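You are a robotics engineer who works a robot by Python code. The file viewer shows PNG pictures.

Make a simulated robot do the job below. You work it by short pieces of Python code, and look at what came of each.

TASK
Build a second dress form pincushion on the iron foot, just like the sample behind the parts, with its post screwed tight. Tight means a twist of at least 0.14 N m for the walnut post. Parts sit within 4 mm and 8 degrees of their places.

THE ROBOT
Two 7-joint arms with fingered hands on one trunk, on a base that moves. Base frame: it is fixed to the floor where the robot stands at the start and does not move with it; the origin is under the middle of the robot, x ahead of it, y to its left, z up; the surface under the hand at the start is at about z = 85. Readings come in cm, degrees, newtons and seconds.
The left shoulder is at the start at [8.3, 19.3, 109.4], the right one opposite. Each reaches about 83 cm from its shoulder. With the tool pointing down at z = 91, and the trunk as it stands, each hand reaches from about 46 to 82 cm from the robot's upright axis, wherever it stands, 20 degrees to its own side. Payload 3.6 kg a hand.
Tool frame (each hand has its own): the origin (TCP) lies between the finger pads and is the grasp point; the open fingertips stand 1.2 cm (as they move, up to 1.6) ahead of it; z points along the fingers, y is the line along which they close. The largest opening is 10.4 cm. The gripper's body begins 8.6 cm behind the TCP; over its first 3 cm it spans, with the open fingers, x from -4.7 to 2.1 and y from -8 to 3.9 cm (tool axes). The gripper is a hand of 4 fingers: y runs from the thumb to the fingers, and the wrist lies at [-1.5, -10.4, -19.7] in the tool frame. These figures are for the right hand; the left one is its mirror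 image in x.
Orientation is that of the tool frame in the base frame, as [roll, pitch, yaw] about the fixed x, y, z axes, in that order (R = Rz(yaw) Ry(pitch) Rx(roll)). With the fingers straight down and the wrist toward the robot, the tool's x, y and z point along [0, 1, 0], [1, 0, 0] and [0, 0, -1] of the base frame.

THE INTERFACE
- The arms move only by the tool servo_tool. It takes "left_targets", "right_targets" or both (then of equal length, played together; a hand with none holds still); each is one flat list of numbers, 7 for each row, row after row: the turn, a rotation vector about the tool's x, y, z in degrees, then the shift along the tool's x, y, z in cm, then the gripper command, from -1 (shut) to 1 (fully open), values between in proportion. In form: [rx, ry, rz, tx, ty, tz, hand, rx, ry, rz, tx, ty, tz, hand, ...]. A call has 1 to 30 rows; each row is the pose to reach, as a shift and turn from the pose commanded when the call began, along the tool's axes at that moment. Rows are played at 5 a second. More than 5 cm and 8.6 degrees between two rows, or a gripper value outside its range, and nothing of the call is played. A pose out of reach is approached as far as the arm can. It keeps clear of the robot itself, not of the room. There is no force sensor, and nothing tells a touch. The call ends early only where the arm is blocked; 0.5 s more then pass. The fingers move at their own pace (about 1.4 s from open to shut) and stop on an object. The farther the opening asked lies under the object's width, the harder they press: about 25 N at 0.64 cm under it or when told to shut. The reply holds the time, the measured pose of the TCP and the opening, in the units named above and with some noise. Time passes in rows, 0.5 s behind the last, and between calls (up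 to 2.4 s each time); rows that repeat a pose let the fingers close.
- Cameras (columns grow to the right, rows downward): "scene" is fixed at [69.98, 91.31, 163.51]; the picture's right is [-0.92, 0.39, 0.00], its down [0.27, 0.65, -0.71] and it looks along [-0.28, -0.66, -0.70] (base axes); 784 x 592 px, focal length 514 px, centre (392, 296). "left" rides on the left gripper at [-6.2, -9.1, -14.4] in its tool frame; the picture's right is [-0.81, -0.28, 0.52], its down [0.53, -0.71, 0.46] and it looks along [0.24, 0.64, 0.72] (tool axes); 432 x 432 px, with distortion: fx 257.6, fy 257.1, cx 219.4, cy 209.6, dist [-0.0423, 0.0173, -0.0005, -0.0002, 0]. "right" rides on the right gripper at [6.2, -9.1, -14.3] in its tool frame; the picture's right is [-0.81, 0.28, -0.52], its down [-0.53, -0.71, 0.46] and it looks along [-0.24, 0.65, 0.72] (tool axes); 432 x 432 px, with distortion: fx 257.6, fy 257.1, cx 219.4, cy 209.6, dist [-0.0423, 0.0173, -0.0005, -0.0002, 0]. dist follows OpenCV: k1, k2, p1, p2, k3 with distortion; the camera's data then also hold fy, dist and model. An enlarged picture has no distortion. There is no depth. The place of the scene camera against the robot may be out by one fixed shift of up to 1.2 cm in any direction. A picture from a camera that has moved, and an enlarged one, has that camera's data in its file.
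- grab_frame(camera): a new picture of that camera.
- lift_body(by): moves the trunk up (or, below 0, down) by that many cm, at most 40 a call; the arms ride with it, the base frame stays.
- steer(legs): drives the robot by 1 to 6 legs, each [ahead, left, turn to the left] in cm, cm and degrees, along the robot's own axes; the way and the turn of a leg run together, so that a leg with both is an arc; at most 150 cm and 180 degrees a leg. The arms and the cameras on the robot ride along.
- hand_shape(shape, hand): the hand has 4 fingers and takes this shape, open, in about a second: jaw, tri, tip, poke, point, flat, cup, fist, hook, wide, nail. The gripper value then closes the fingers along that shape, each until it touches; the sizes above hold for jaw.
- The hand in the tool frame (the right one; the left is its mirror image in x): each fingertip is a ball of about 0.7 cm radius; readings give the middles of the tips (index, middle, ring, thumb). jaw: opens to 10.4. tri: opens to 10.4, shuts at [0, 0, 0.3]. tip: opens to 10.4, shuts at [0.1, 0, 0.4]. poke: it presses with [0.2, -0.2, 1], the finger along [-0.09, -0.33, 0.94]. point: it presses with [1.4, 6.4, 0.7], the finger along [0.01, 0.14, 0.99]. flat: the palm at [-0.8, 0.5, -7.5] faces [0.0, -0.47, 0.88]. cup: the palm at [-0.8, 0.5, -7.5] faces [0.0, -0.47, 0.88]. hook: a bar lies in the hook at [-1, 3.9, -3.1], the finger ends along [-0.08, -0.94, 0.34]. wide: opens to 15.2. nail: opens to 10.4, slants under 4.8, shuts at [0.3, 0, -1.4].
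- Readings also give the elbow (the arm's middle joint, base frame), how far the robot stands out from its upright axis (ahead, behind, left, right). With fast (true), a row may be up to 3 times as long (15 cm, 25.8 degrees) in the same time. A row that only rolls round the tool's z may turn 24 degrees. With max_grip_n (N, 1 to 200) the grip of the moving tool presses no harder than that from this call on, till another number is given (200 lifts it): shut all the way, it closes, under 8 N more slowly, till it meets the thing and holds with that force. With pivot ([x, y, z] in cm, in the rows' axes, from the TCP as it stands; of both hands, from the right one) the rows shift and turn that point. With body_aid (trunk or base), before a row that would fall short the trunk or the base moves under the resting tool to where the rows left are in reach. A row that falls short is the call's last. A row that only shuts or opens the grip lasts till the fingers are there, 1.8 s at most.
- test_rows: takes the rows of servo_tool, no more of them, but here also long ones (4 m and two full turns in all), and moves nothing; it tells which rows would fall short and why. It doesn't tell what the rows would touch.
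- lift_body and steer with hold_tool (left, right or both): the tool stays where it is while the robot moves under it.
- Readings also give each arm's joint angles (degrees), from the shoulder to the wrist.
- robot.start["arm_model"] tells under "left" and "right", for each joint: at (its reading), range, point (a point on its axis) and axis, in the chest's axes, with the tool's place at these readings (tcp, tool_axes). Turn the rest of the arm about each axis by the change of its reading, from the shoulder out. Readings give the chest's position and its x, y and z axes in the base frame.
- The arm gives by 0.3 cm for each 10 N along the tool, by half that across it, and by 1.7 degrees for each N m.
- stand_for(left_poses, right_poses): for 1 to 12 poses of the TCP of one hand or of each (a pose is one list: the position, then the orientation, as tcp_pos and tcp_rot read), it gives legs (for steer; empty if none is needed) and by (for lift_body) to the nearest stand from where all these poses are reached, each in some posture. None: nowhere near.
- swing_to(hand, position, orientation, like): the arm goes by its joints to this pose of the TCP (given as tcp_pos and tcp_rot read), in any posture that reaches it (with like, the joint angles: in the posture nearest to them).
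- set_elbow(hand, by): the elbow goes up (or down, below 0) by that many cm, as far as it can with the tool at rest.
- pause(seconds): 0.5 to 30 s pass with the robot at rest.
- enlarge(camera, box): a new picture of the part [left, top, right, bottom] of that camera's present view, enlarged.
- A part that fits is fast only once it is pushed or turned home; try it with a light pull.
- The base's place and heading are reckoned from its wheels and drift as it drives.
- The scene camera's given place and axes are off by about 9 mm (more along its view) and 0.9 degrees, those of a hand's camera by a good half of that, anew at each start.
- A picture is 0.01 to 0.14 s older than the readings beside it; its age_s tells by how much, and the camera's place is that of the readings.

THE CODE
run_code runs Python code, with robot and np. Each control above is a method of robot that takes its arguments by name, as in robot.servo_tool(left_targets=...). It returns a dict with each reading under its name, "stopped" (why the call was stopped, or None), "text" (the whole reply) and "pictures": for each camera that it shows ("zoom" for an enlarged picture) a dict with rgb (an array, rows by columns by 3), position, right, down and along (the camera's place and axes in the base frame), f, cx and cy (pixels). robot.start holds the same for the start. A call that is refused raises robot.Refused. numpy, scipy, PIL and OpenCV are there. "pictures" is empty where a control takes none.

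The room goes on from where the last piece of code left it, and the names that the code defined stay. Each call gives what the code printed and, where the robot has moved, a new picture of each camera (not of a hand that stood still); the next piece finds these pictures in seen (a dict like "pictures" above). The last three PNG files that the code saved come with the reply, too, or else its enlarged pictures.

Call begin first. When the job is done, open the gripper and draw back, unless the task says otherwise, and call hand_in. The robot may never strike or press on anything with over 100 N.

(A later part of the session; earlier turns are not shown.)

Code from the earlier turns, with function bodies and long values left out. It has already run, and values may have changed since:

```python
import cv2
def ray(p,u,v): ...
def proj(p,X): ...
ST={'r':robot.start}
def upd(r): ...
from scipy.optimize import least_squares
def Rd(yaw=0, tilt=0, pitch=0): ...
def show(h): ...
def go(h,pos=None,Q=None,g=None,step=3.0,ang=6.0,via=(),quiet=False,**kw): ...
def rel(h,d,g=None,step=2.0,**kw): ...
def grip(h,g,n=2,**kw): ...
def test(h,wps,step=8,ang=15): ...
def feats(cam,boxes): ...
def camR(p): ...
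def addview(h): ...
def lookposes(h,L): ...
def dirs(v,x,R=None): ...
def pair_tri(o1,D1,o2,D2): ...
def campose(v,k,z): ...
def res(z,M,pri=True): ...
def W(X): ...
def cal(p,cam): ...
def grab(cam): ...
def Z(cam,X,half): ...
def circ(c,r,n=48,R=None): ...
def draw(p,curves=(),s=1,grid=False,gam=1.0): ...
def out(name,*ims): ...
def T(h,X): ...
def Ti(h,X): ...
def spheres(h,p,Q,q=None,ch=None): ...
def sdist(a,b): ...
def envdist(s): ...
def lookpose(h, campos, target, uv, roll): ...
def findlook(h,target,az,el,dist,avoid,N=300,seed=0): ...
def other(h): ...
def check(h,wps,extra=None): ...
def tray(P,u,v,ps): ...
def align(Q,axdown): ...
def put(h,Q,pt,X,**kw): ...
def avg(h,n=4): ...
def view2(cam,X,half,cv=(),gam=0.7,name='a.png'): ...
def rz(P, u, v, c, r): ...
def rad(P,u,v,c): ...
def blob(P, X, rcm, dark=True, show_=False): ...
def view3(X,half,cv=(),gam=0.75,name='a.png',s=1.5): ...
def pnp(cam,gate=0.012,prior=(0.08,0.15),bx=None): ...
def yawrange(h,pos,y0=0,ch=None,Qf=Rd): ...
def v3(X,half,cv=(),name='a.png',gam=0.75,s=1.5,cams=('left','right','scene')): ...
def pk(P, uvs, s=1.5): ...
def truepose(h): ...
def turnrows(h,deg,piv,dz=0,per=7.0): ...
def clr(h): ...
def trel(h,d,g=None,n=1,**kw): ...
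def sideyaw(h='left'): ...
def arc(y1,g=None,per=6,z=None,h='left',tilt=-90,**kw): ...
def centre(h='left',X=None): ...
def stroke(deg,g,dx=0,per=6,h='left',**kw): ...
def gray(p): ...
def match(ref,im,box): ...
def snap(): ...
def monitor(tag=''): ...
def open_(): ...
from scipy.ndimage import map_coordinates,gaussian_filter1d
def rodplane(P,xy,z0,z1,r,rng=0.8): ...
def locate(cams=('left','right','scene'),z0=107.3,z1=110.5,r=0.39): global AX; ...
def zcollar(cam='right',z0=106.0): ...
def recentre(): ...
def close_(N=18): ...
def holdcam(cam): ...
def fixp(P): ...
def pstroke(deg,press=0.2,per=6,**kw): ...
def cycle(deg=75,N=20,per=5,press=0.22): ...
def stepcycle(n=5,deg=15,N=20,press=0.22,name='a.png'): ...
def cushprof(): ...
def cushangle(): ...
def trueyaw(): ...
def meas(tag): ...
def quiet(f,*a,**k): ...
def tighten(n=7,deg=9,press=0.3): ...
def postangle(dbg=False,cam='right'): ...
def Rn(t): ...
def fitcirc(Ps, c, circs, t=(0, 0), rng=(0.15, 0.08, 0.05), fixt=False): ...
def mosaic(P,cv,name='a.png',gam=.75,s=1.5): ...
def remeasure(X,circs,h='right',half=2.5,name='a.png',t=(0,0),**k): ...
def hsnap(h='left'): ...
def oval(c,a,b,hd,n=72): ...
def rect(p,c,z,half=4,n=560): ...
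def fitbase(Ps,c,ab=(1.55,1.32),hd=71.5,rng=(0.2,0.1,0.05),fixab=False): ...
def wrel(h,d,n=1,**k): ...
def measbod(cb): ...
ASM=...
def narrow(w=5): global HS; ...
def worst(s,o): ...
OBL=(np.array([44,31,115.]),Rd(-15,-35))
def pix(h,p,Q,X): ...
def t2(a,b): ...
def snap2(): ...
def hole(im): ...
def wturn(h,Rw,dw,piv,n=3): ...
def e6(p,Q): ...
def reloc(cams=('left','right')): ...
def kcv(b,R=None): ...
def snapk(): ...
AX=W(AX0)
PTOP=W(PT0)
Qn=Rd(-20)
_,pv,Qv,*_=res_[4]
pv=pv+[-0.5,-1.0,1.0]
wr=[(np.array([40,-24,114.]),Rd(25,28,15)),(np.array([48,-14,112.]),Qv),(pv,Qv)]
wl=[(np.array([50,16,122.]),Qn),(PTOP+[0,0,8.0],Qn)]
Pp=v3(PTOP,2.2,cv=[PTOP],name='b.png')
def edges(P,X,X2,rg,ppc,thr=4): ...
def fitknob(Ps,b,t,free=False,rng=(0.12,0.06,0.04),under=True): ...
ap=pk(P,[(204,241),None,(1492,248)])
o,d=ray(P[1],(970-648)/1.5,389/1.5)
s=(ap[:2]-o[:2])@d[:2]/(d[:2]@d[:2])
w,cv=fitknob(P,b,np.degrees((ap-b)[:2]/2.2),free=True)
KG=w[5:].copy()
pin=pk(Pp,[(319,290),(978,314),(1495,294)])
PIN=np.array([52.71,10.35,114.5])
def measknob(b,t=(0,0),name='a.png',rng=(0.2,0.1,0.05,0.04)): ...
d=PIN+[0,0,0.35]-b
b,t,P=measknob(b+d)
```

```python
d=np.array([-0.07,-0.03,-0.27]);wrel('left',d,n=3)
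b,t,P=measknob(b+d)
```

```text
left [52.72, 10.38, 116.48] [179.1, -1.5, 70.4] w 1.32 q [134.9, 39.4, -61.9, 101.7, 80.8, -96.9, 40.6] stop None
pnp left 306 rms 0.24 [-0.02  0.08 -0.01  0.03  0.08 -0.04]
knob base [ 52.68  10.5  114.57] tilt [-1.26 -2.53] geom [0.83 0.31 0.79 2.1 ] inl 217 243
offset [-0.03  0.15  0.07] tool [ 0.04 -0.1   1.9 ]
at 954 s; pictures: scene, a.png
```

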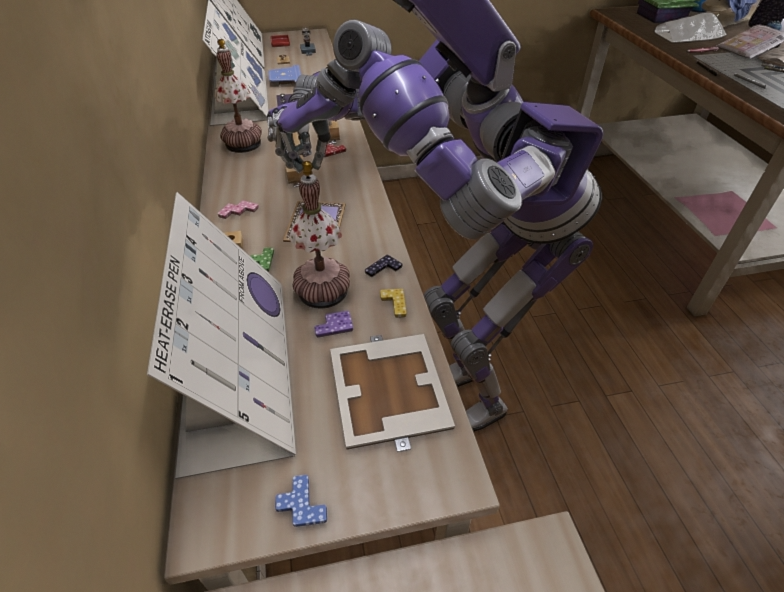

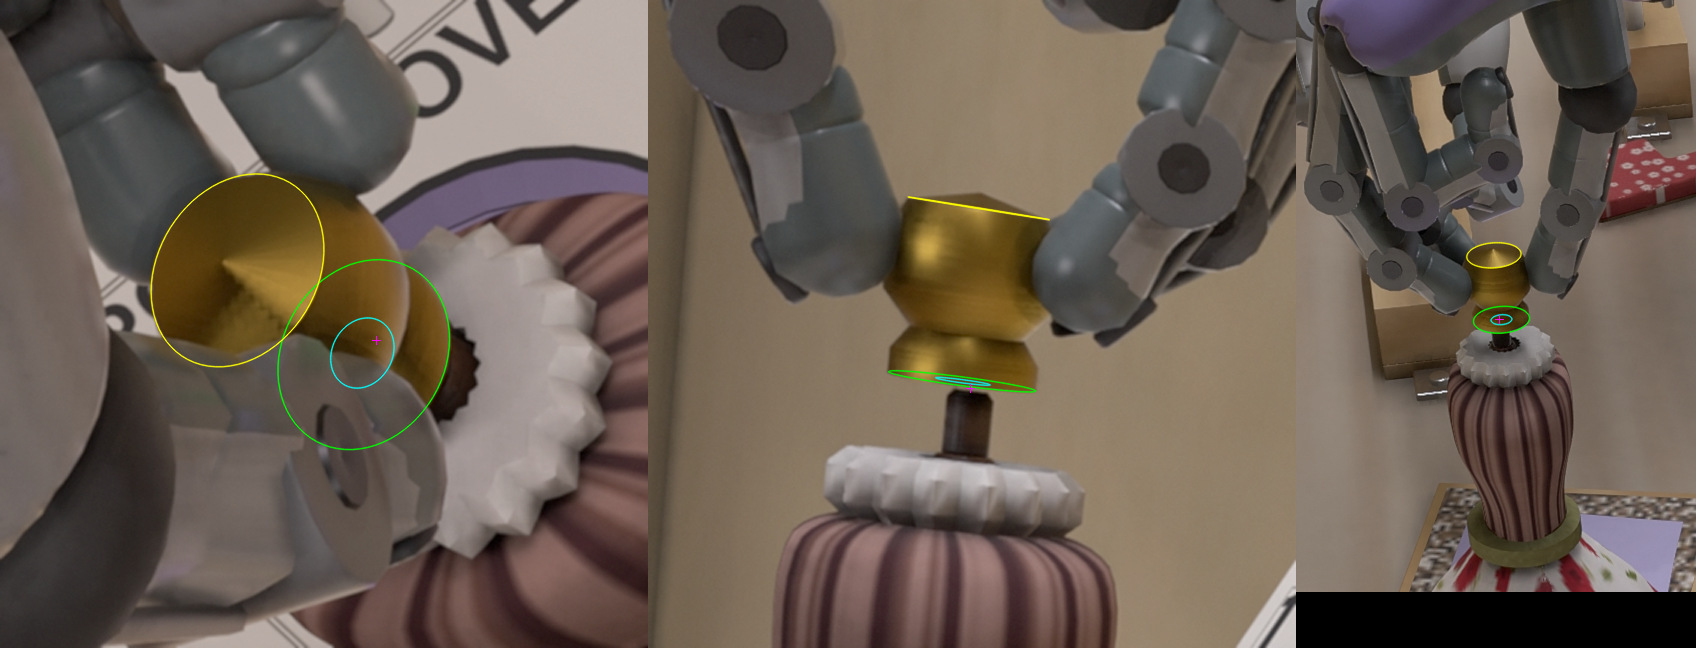

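```python
for k in range(4):
    e=(PIN-b)*[1,1,0]
    if np.linalg.norm(e)<0.06: break
    d=e*0.8;wrel('left',d,n=2);b,t,P=measknob(b+d,name='b.png')
if np.linalg.norm((PIN-b)[:2])<0.08:
    d=np.array([0,0,-0.35]);wrel('left',d,n=4);b,t,P=measknob(b+d)
```

```text
left [52.78, 10.29, 116.4] [179.1, -1.5, 70.3] w 1.21 q [134.9, 39.3, -61.9, 101.8, 80.8, -96.9, 40.7] stop None
pnp left 300 rms 0.25 [-0.11  0.01 -0.05  0.04 -0.04 -0.05]
knob base [ 52.65  10.41 114.57] tilt [-1.27 -2.62] geom [0.83 0.31 0.79 2.1 ] inl 206 234
offset [-0.06  0.06  0.07] tool [ 0.03 -0.19  1.84]
left [52.87, 10.07, 116.35] [179.1, -1.5, 70.4] w 1.21 q [134.9, 39.2, -61.9, 101.5, 80.7, -96.9, 40.6] stop None
pnp left 299 rms 0.25 [-0.06 -0.03  0.   -0.04  0.05 -0.03]
knob base [ 52.74  10.36 114.56] tilt [-1.35 -2.59] geom [0.83 0.31 0.79 2.1 ] inl 215 242
offset [0.03 0.01 0.06] tool [ 0.18 -0.24  1.78]
left [52.73, 10.13, 115.98] [179.1, -1.5, 70.4] w 1.2 q [134.5, 39.4, -62.0, 102.1, 80.5, -96.6, 40.9] stop None
pnp left 296 rms 0.25 [-0.12  0.05  0.02  0.04  0.03 -0.03]
knob base [ 52.77  10.35 114.29] tilt [-1.31 -2.8 ] geom [0.83 0.31 0.79 2.1 ] inl 217 239
offset [ 0.06 -0.   -0.21] tool [ 0.2  -0.15  1.89]
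at 958 s; pictures: scene, b.png, a.png
```

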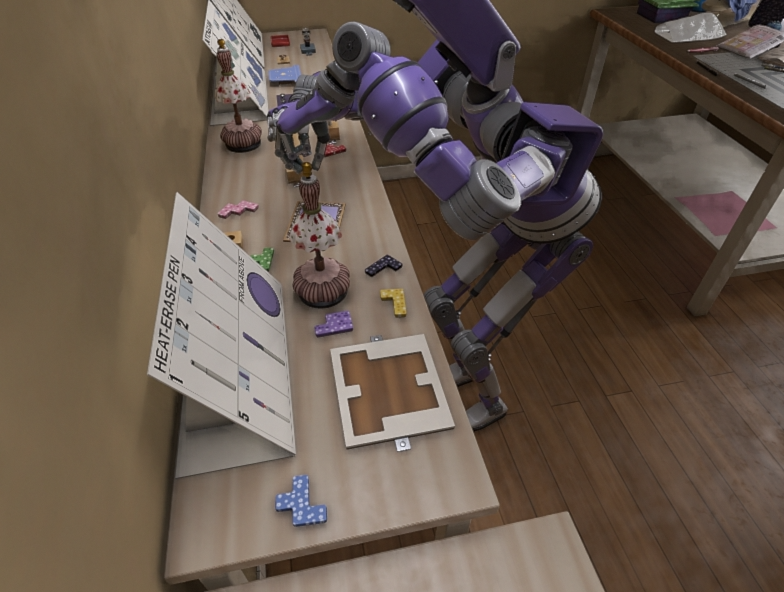

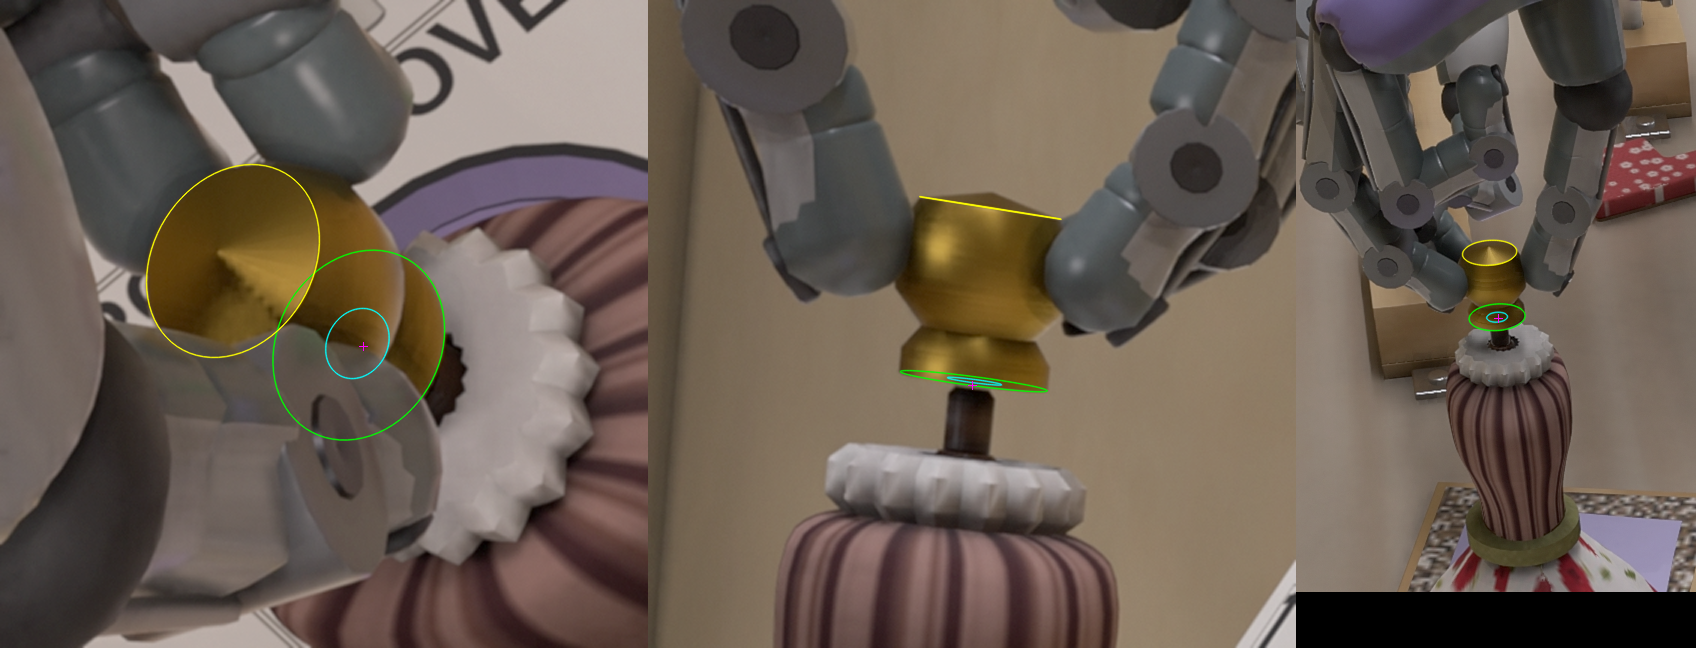

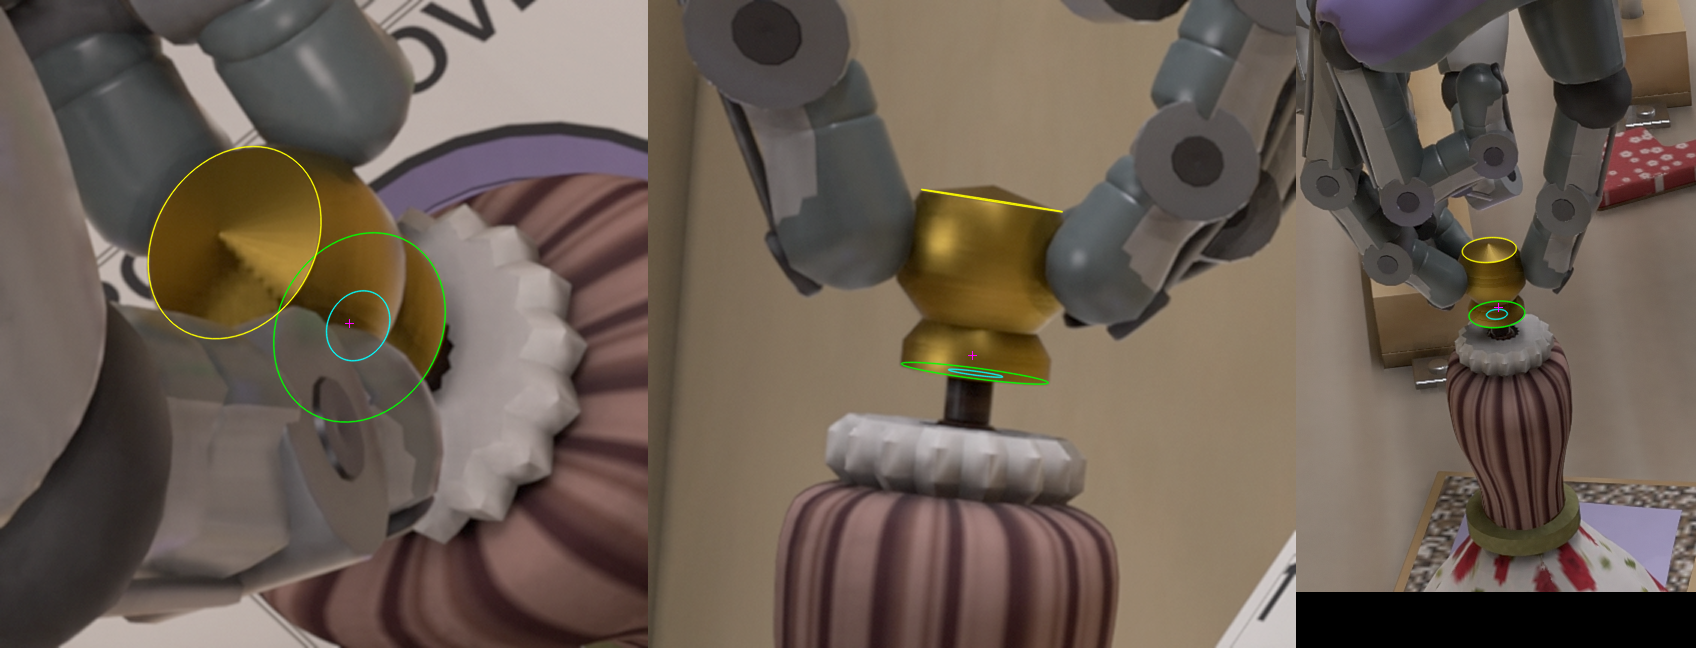

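```python
d=np.array([-0.04,0,-0.3]);wturn('left',Rn(t*0.8).inv(),d,Ti('left',b),n=4)
b,t,P=measknob(b+d,name='b.png')
if abs(b[2]-113.99)<0.15:
    d=np.r_[(PIN-b)[:2]*0.5,113.64-b[2]];wrel('left',d,n=4);b,t,P=measknob(b+d)
```

```text
left [52.75, 10.25, 115.94] [179.2, 0.6, 70.4] w 1.34 q [133.4, 40.2, -61.2, 102.0, 81.3, -95.6, 41.1] stop None
pnp left 339 rms 0.27 [-0.12  0.05  0.01  0.03  0.06 -0.06]
knob base [ 52.75  10.3  113.95] tilt [-0.88  0.6 ] geom [0.83 0.31 0.79 2.1 ] inl 222 246
offset [ 0.04 -0.05 -0.55] tool [ 0.06 -0.05  1.98]
left [52.77, 10.18, 115.43] [179.2, 0.6, 70.4] w 1.31 q [133.0, 40.4, -61.3, 102.5, 81.1, -95.3, 41.3] stop None
pnp left 329 rms 0.26 [-0.11 -0.11  0.05  0.02 -0.   -0.06]
knob base [ 52.75  10.31 113.64] tilt [-0.65  0.53] geom [0.83 0.31 0.79 2.1 ] inl 211 244
offset [ 0.04 -0.04 -0.86] tool [ 0.13 -0.08  1.78]
at 961 s; pictures: scene, left, b.png, a.png
```

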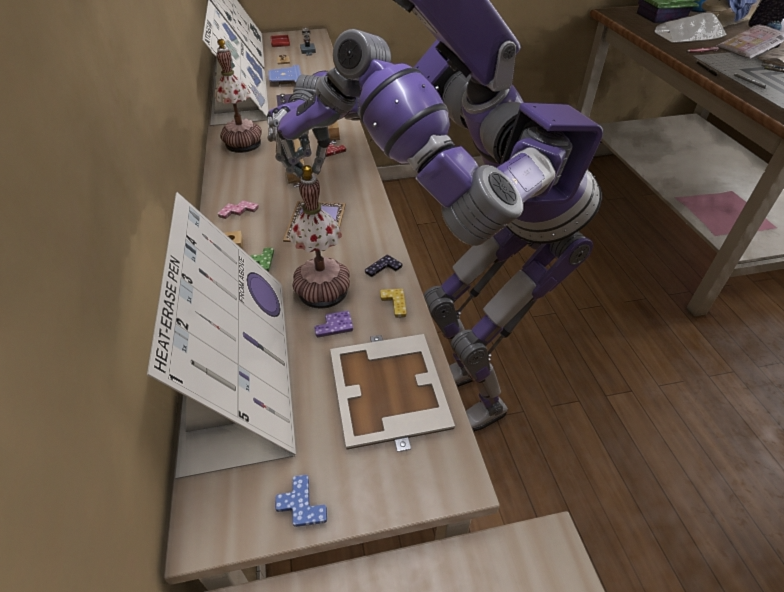

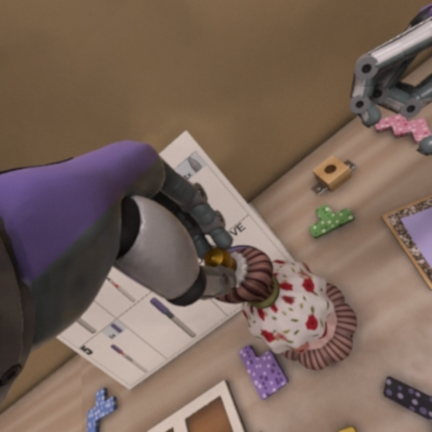

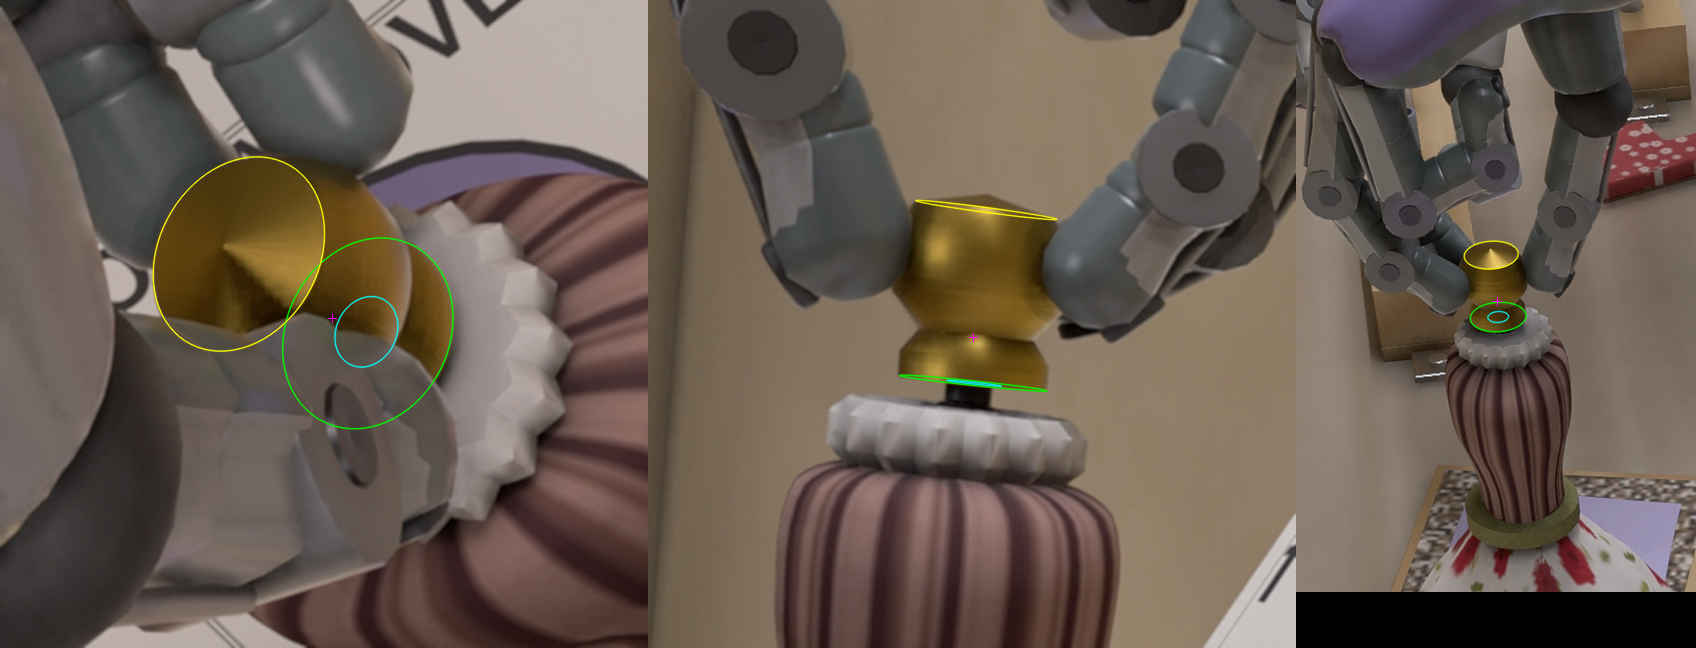

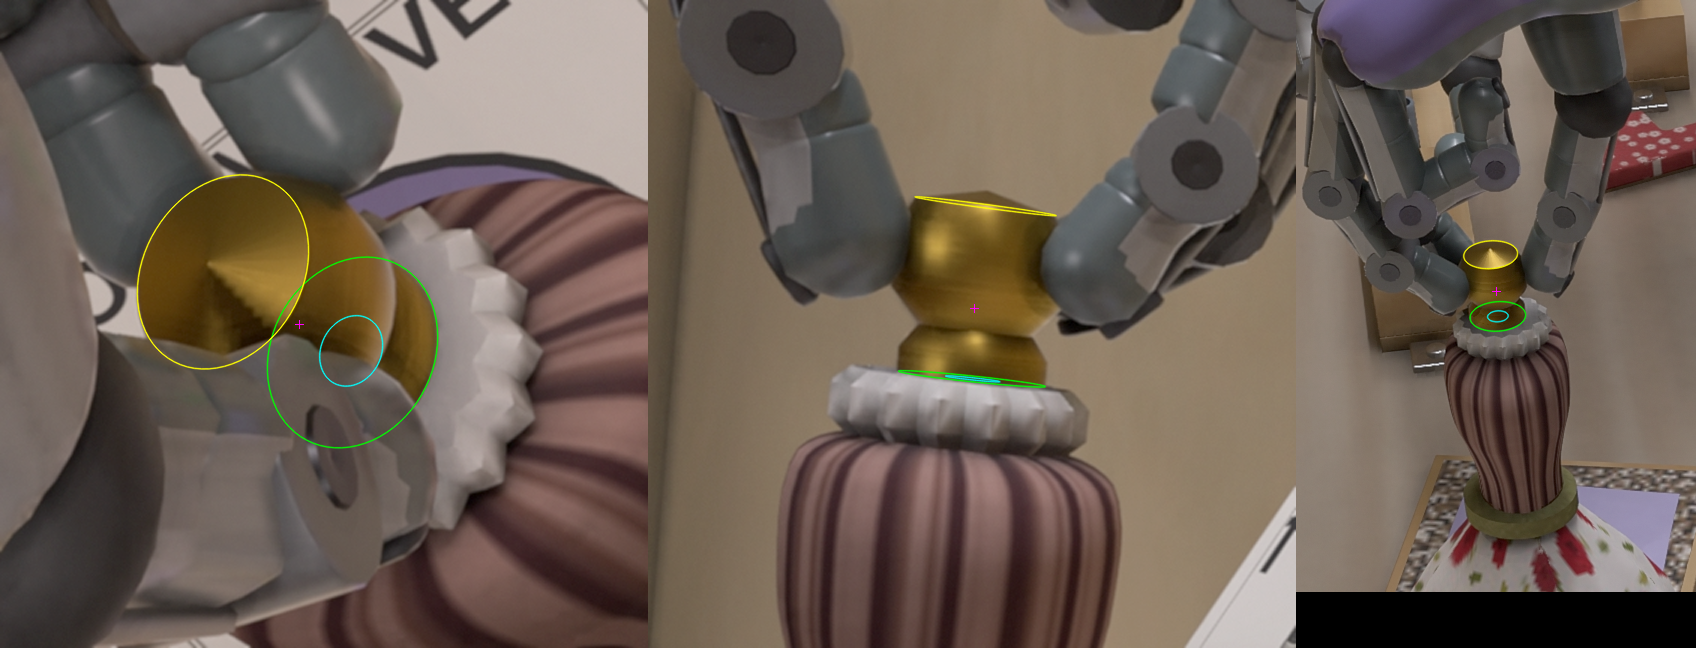

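```python
grip('left',-0.95,2,max_grip_n=10)
b,t,P=measknob(b,name='c.png')
wrel('left',[-0.02,0.02,-0.35],n=5)
b,t,P=measknob(b,name='b.png');print(ST['r']['left_fingertips'],truepose('left')[0])
wrel('left',[0,0,0.25],n=3)
b,t,P=measknob(b,name='a.png');print(ST['r']['left_fingertips'],truepose('left')[0])
```

```text
w 1.23 [[-0.89, 1.22, 0.36], [0.83, 1.26, 0.36], [2.54, -0.37, -6.57], [0.0, -1.48, 0.32]] None
pnp left 325 rms 0.26 [-0.11 -0.11  0.06  0.03 -0.   -0.05]
knob base [ 52.73  10.31 113.65] tilt [ 1.02 -0.57] geom [0.83 0.31 0.79 2.1 ] inl 208 240
offset [ 0.02 -0.04 -0.85] tool [ 0.12 -0.11  1.78]
left [52.77, 10.2, 115.39] [179.0, 0.7, 70.4] w 1.23 q [132.8, 40.6, -61.2, 102.8, 80.9, -95.1, 41.4] stop None
pnp left 329 rms 0.27 [-0.19  0.08  0.02  0.01 -0.11 -0.03]
knob base [ 52.73  10.33 113.67] tilt [ 0.01 -0.15] geom [0.83 0.31 0.79 2.1 ] inl 197 225
offset [ 0.02 -0.02 -0.83] tool [ 0.13 -0.1   1.71]
[[-0.86, 1.09, 0.43], [0.83, 1.26, 0.36], [2.59, -0.38, -6.56], [0.0, -1.48, 0.32]] [ 52.74  10.21 115.56]
left [52.79, 10.35, 115.53] [179.0, 0.6, 70.4] w 1.25 q [132.9, 40.5, -61.1, 102.6, 81.0, -95.3, 41.3] stop None
pnp left 325 rms 0.28 [-0.11  0.04  0.07  0.02 -0.01  0.02]
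knob base [ 52.73  10.34 113.7 ] tilt [-0.08  0.02] geom [0.83 0.31 0.79 2.1 ] inl 208 240
offset [ 0.02 -0.01 -0.8 ] tool [-0.01 -0.1   1.83]
[[-0.86, 1.09, 0.43], [0.83, 1.26, 0.36], [2.59, -0.38, -6.56], [0.02, -1.52, 0.34]] [ 52.73  10.25 115.62]
at 966 s; pictures: scene, c.png, b.png, a.png
```

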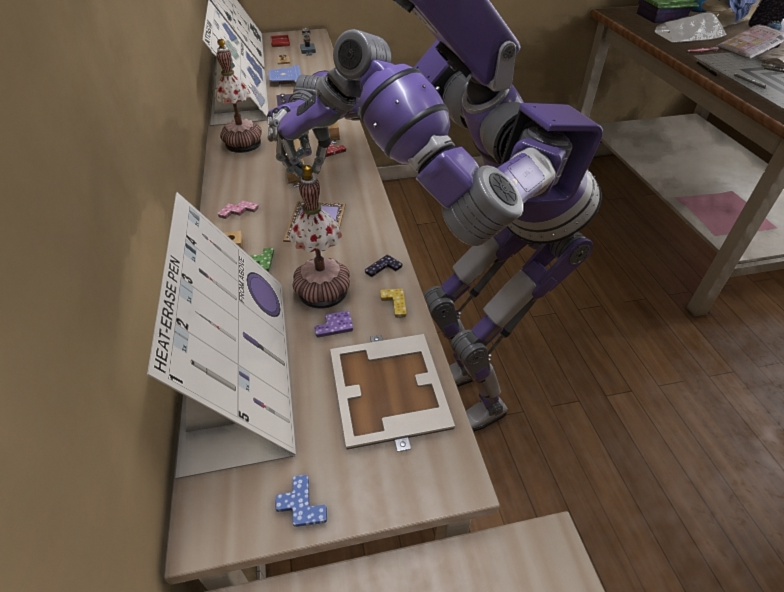

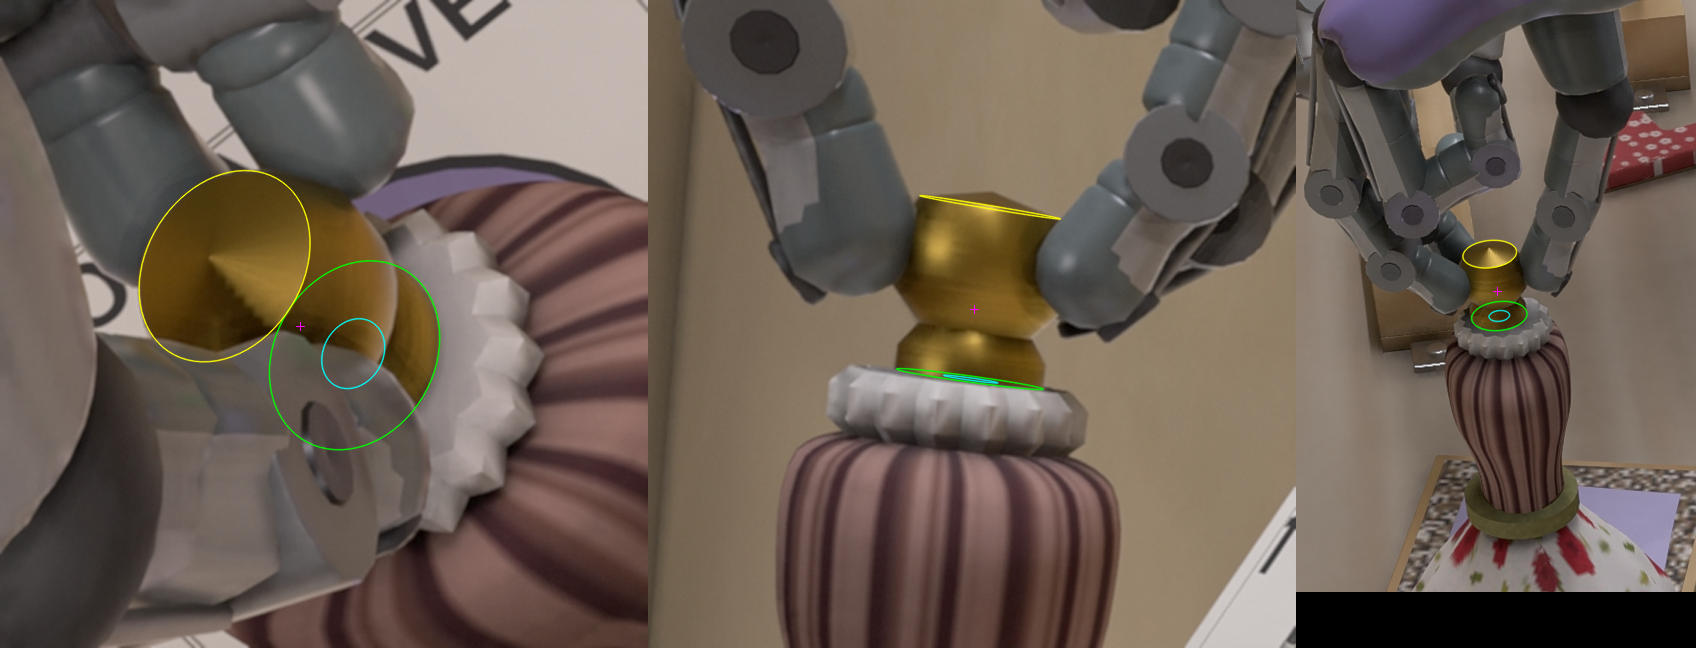

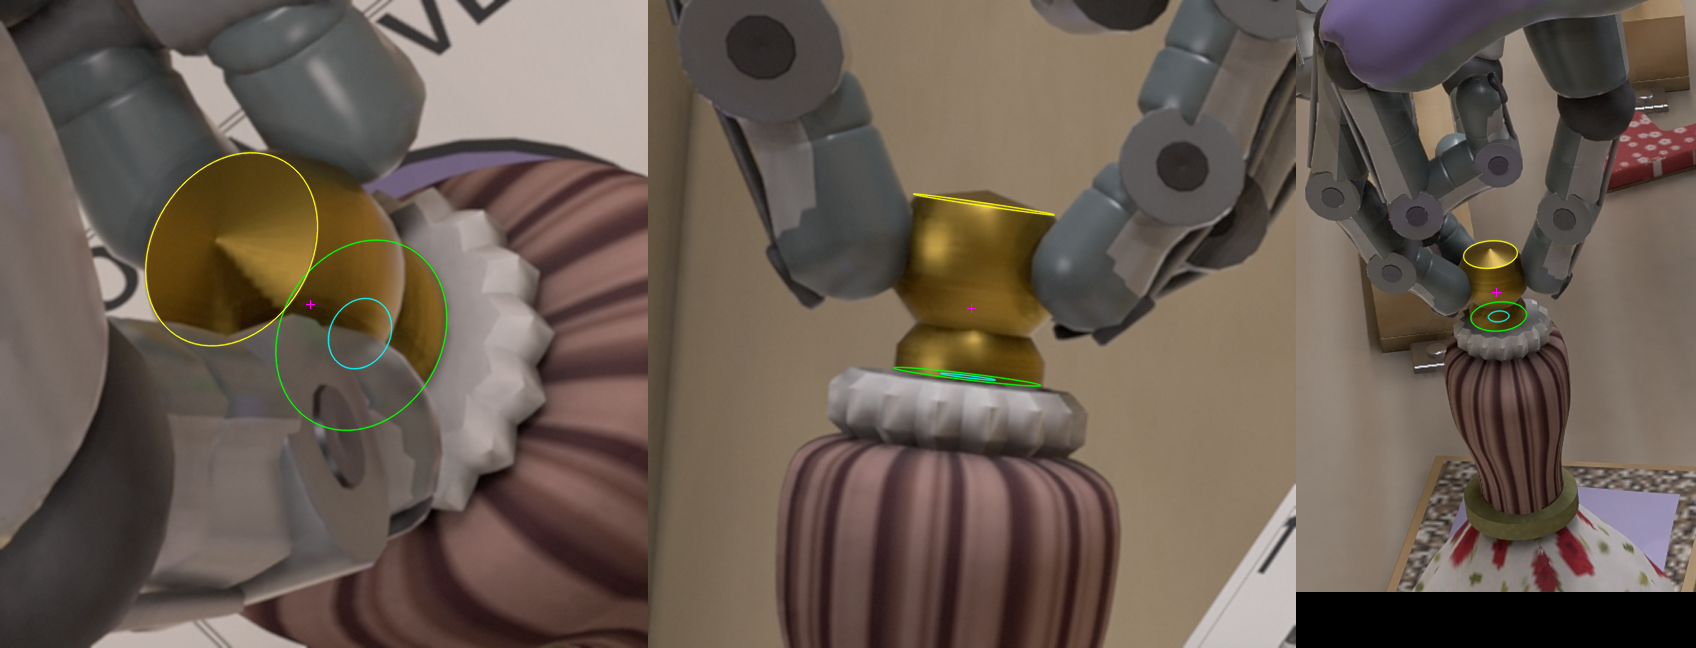

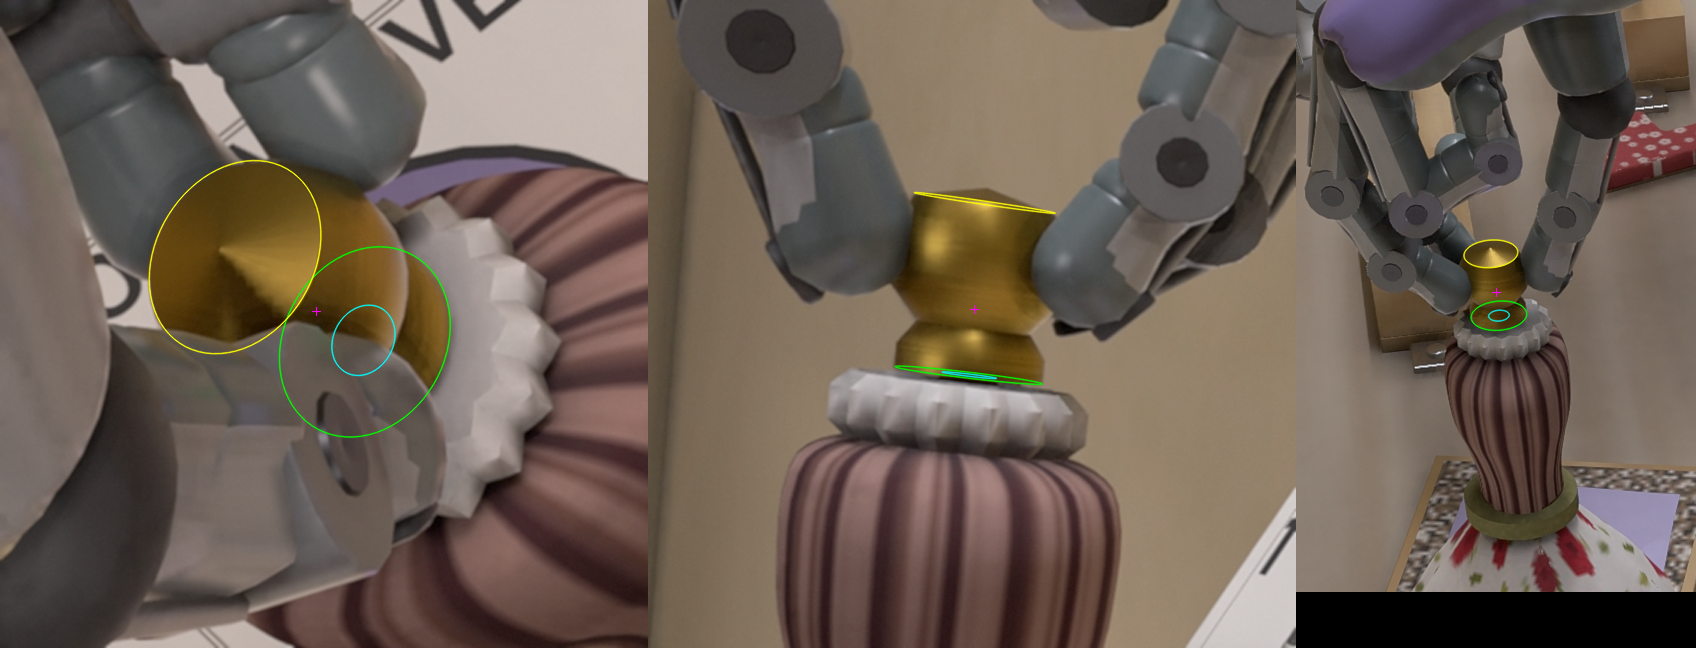

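```python
wrel('left',[0,0,0.08],n=1)
grip('left',-0.95,3,max_grip_n=3)
b,t,P=measknob(b,name='b.png');print(truepose('left')[0])
wrel('left',[0,0,0.25],n=4)
b,t,P=measknob(b,name='a.png',rng=(0.3,0.15,0.06,0.04));print(ST['r']['left_fingertips'],truepose('left')[0])
```

```text
left [52.8, 10.37, 115.55] [179.1, 0.6, 70.4] w 1.25 q [132.9, 40.5, -61.1, 102.5, 81.1, -95.4, 41.1] stop None
w 1.18 [[-0.77, 1.17, 0.4], [0.98, 1.26, 0.4], [2.45, -0.48, -6.42], [-0.1, -1.56, 0.27]] None
pnp left 328 rms 0.27 [-0.1   0.04  0.07  0.01 -0.    0.02]
knob base [ 52.72  10.36 113.7 ] tilt [-0.08  0.13] geom [0.83 0.31 0.79 2.1 ] inl 222 243
offset [ 0.01  0.01 -0.8 ] tool [ 0.01 -0.11  1.86]
[ 52.74  10.24 115.66]
left [52.94, 10.15, 115.6] [179.3, 0.7, 70.4] w 1.18 q [133.1, 40.3, -61.1, 102.2, 81.2, -95.5, 41.1] stop None
pnp left 329 rms 0.27 [-0.01  0.05 -0.11  0.04 -0.03 -0.03]
knob base [ 52.73  10.36 113.71] tilt [-0.14  0.16] geom [0.83 0.31 0.79 2.1 ] inl 209 238
offset [ 0.02  0.01 -0.79] tool [ 0.14 -0.29  1.89]
[[-0.88, 1.22, 0.42], [0.98, 1.26, 0.4], [2.42, -0.54, -6.16], [-0.1, -1.56, 0.27]] [ 52.77  10.24 115.74]
at 969 s; pictures: scene, b.png, a.png
```

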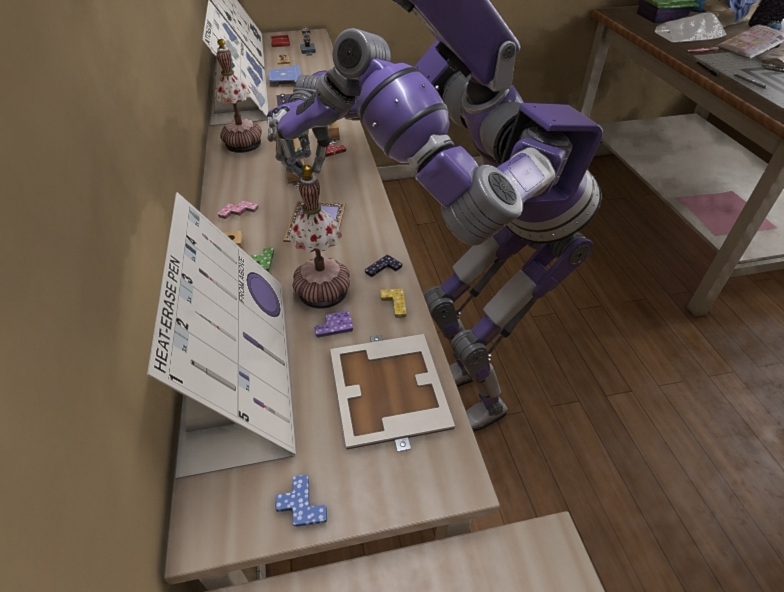

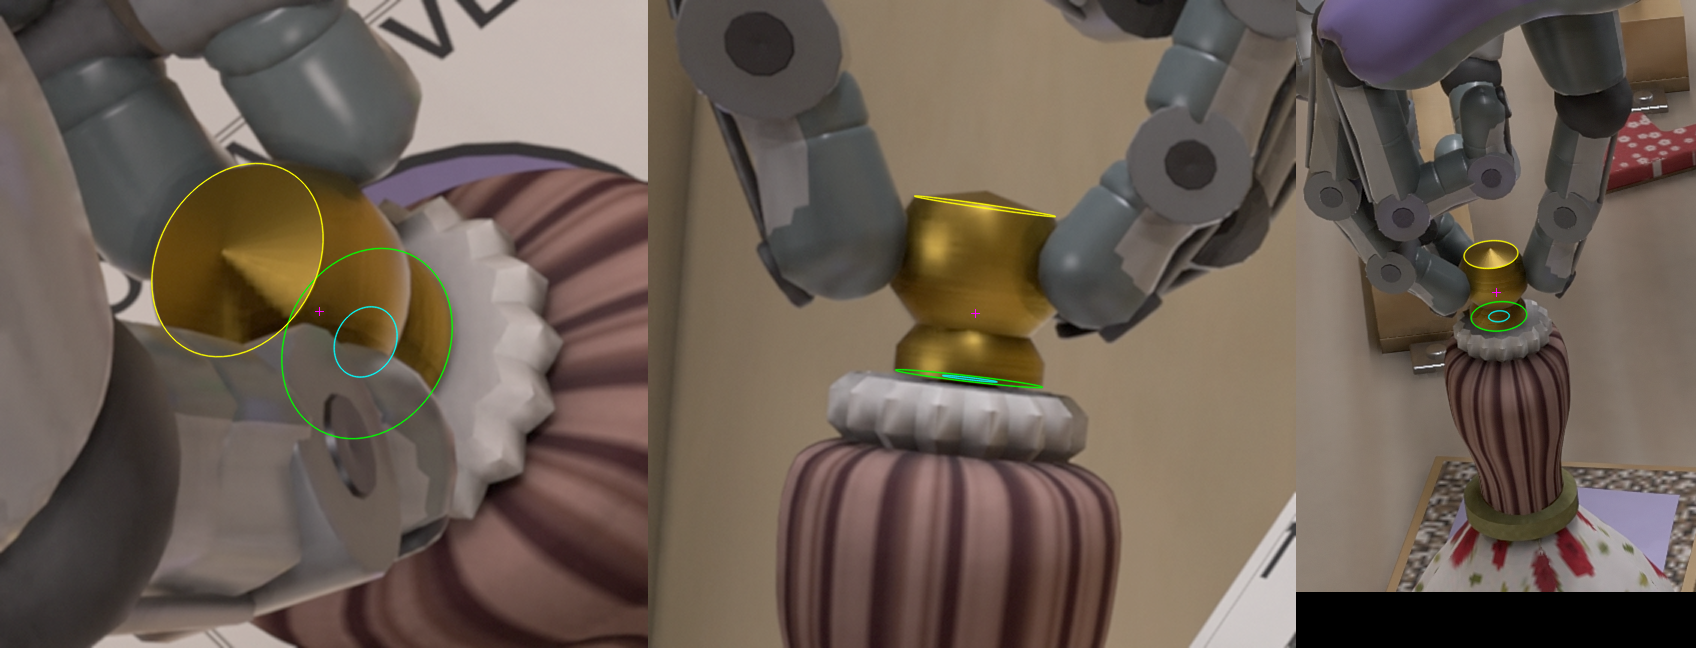

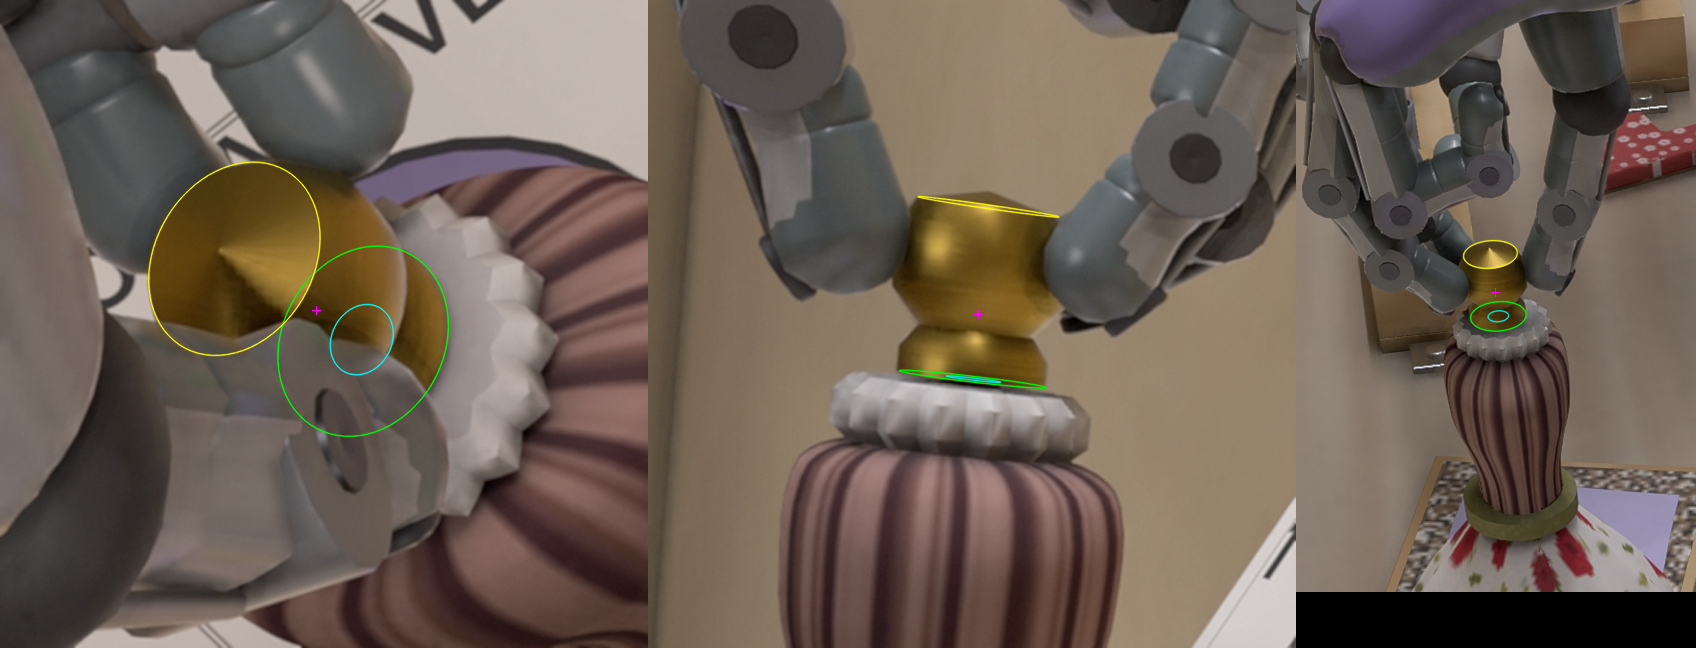

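```python
wrel('left',[0,0,-0.22],n=2)
grip('left',-0.3,3)
wrel('left',[0,0,2],n=3);wrel('left',[0,0,4],n=3)
b,t,P=measknob(b,name='b.png')
wl=[(np.array([49,20,122.]),Rd(-17,-15)),OBL]
check('left',wl,np.vstack([ASM,[[AX[0],AX[1],115,1.2]]]))
go('left',OBL[0],OBL[1],g=0.3,via=wl[:-1])
upd(robot.pause(seconds=1.0));pnp('left')
A=[fixp(Z(cam,[AX[0],AX[1],100.5],17)) for cam in ('left','right')]
S1=Z('scene',[AX[0],AX[1],100.5],17);S2=Z('scene',W([55.92,-63,100.5]),17)
out('a.png',draw(A[0],[],s=1.37,gam=0.75),draw(A[1],[],s=1.37,gam=0.75),draw(S1,[],gam=0.75)[:,242:542],draw(S2,[],gam=0.75)[:,242:542])
```

```text
left [52.83, 10.28, 115.59] [179.2, 0.6, 70.4] w 1.18 q [132.9, 40.4, -61.1, 102.4, 81.0, -95.4, 41.1] stop None
w 3.44 [[-0.92, 2.51, 0.48], [0.91, 2.53, 0.38], [2.5, -0.66, -5.49], [-0.03, -2.59, 0.34]] None
left [52.84, 10.15, 117.45] [179.3, 0.6, 70.4] w 3.44 q [135.0, 38.9, -60.3, 99.5, 82.0, -97.2, 40.1] stop None
left [52.96, 10.28, 121.38] [179.3, 0.6, 70.4] w 3.44 q [140.5, 36.1, -60.5, 92.3, 84.3, -99.7, 37.1] stop None
pnp left 355 rms 0.27 [-0.04 -0.01 -0.01 -0.03  0.03 -0.04]
knob base [ 52.72  10.36 113.71] tilt [ 0.15 -0.07] geom [0.83 0.31 0.79 2.1 ] inl 227 256
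offset [ 0.01  0.01 -0.79] tool [ 0.07 -0.36  7.63]
env 22.4 other 16.4 extra 4.7 ikerr 0.00 margin 15 [116.  84. -49.  98. 122. -83.  20.]
left [43.85, 30.83, 114.84] [179.9, 35.2, 74.8] w 6.59 q [111.4, 83.6, -44.3, 98.1, 121.7, -83.4, 20.0] stop None
pnp left 569 rms 0.30 [-0.07 -0.19 -0.02  0.04 -0.09 -0.  ]
at 978 s; pictures: scene, left, b.png, a.png
```

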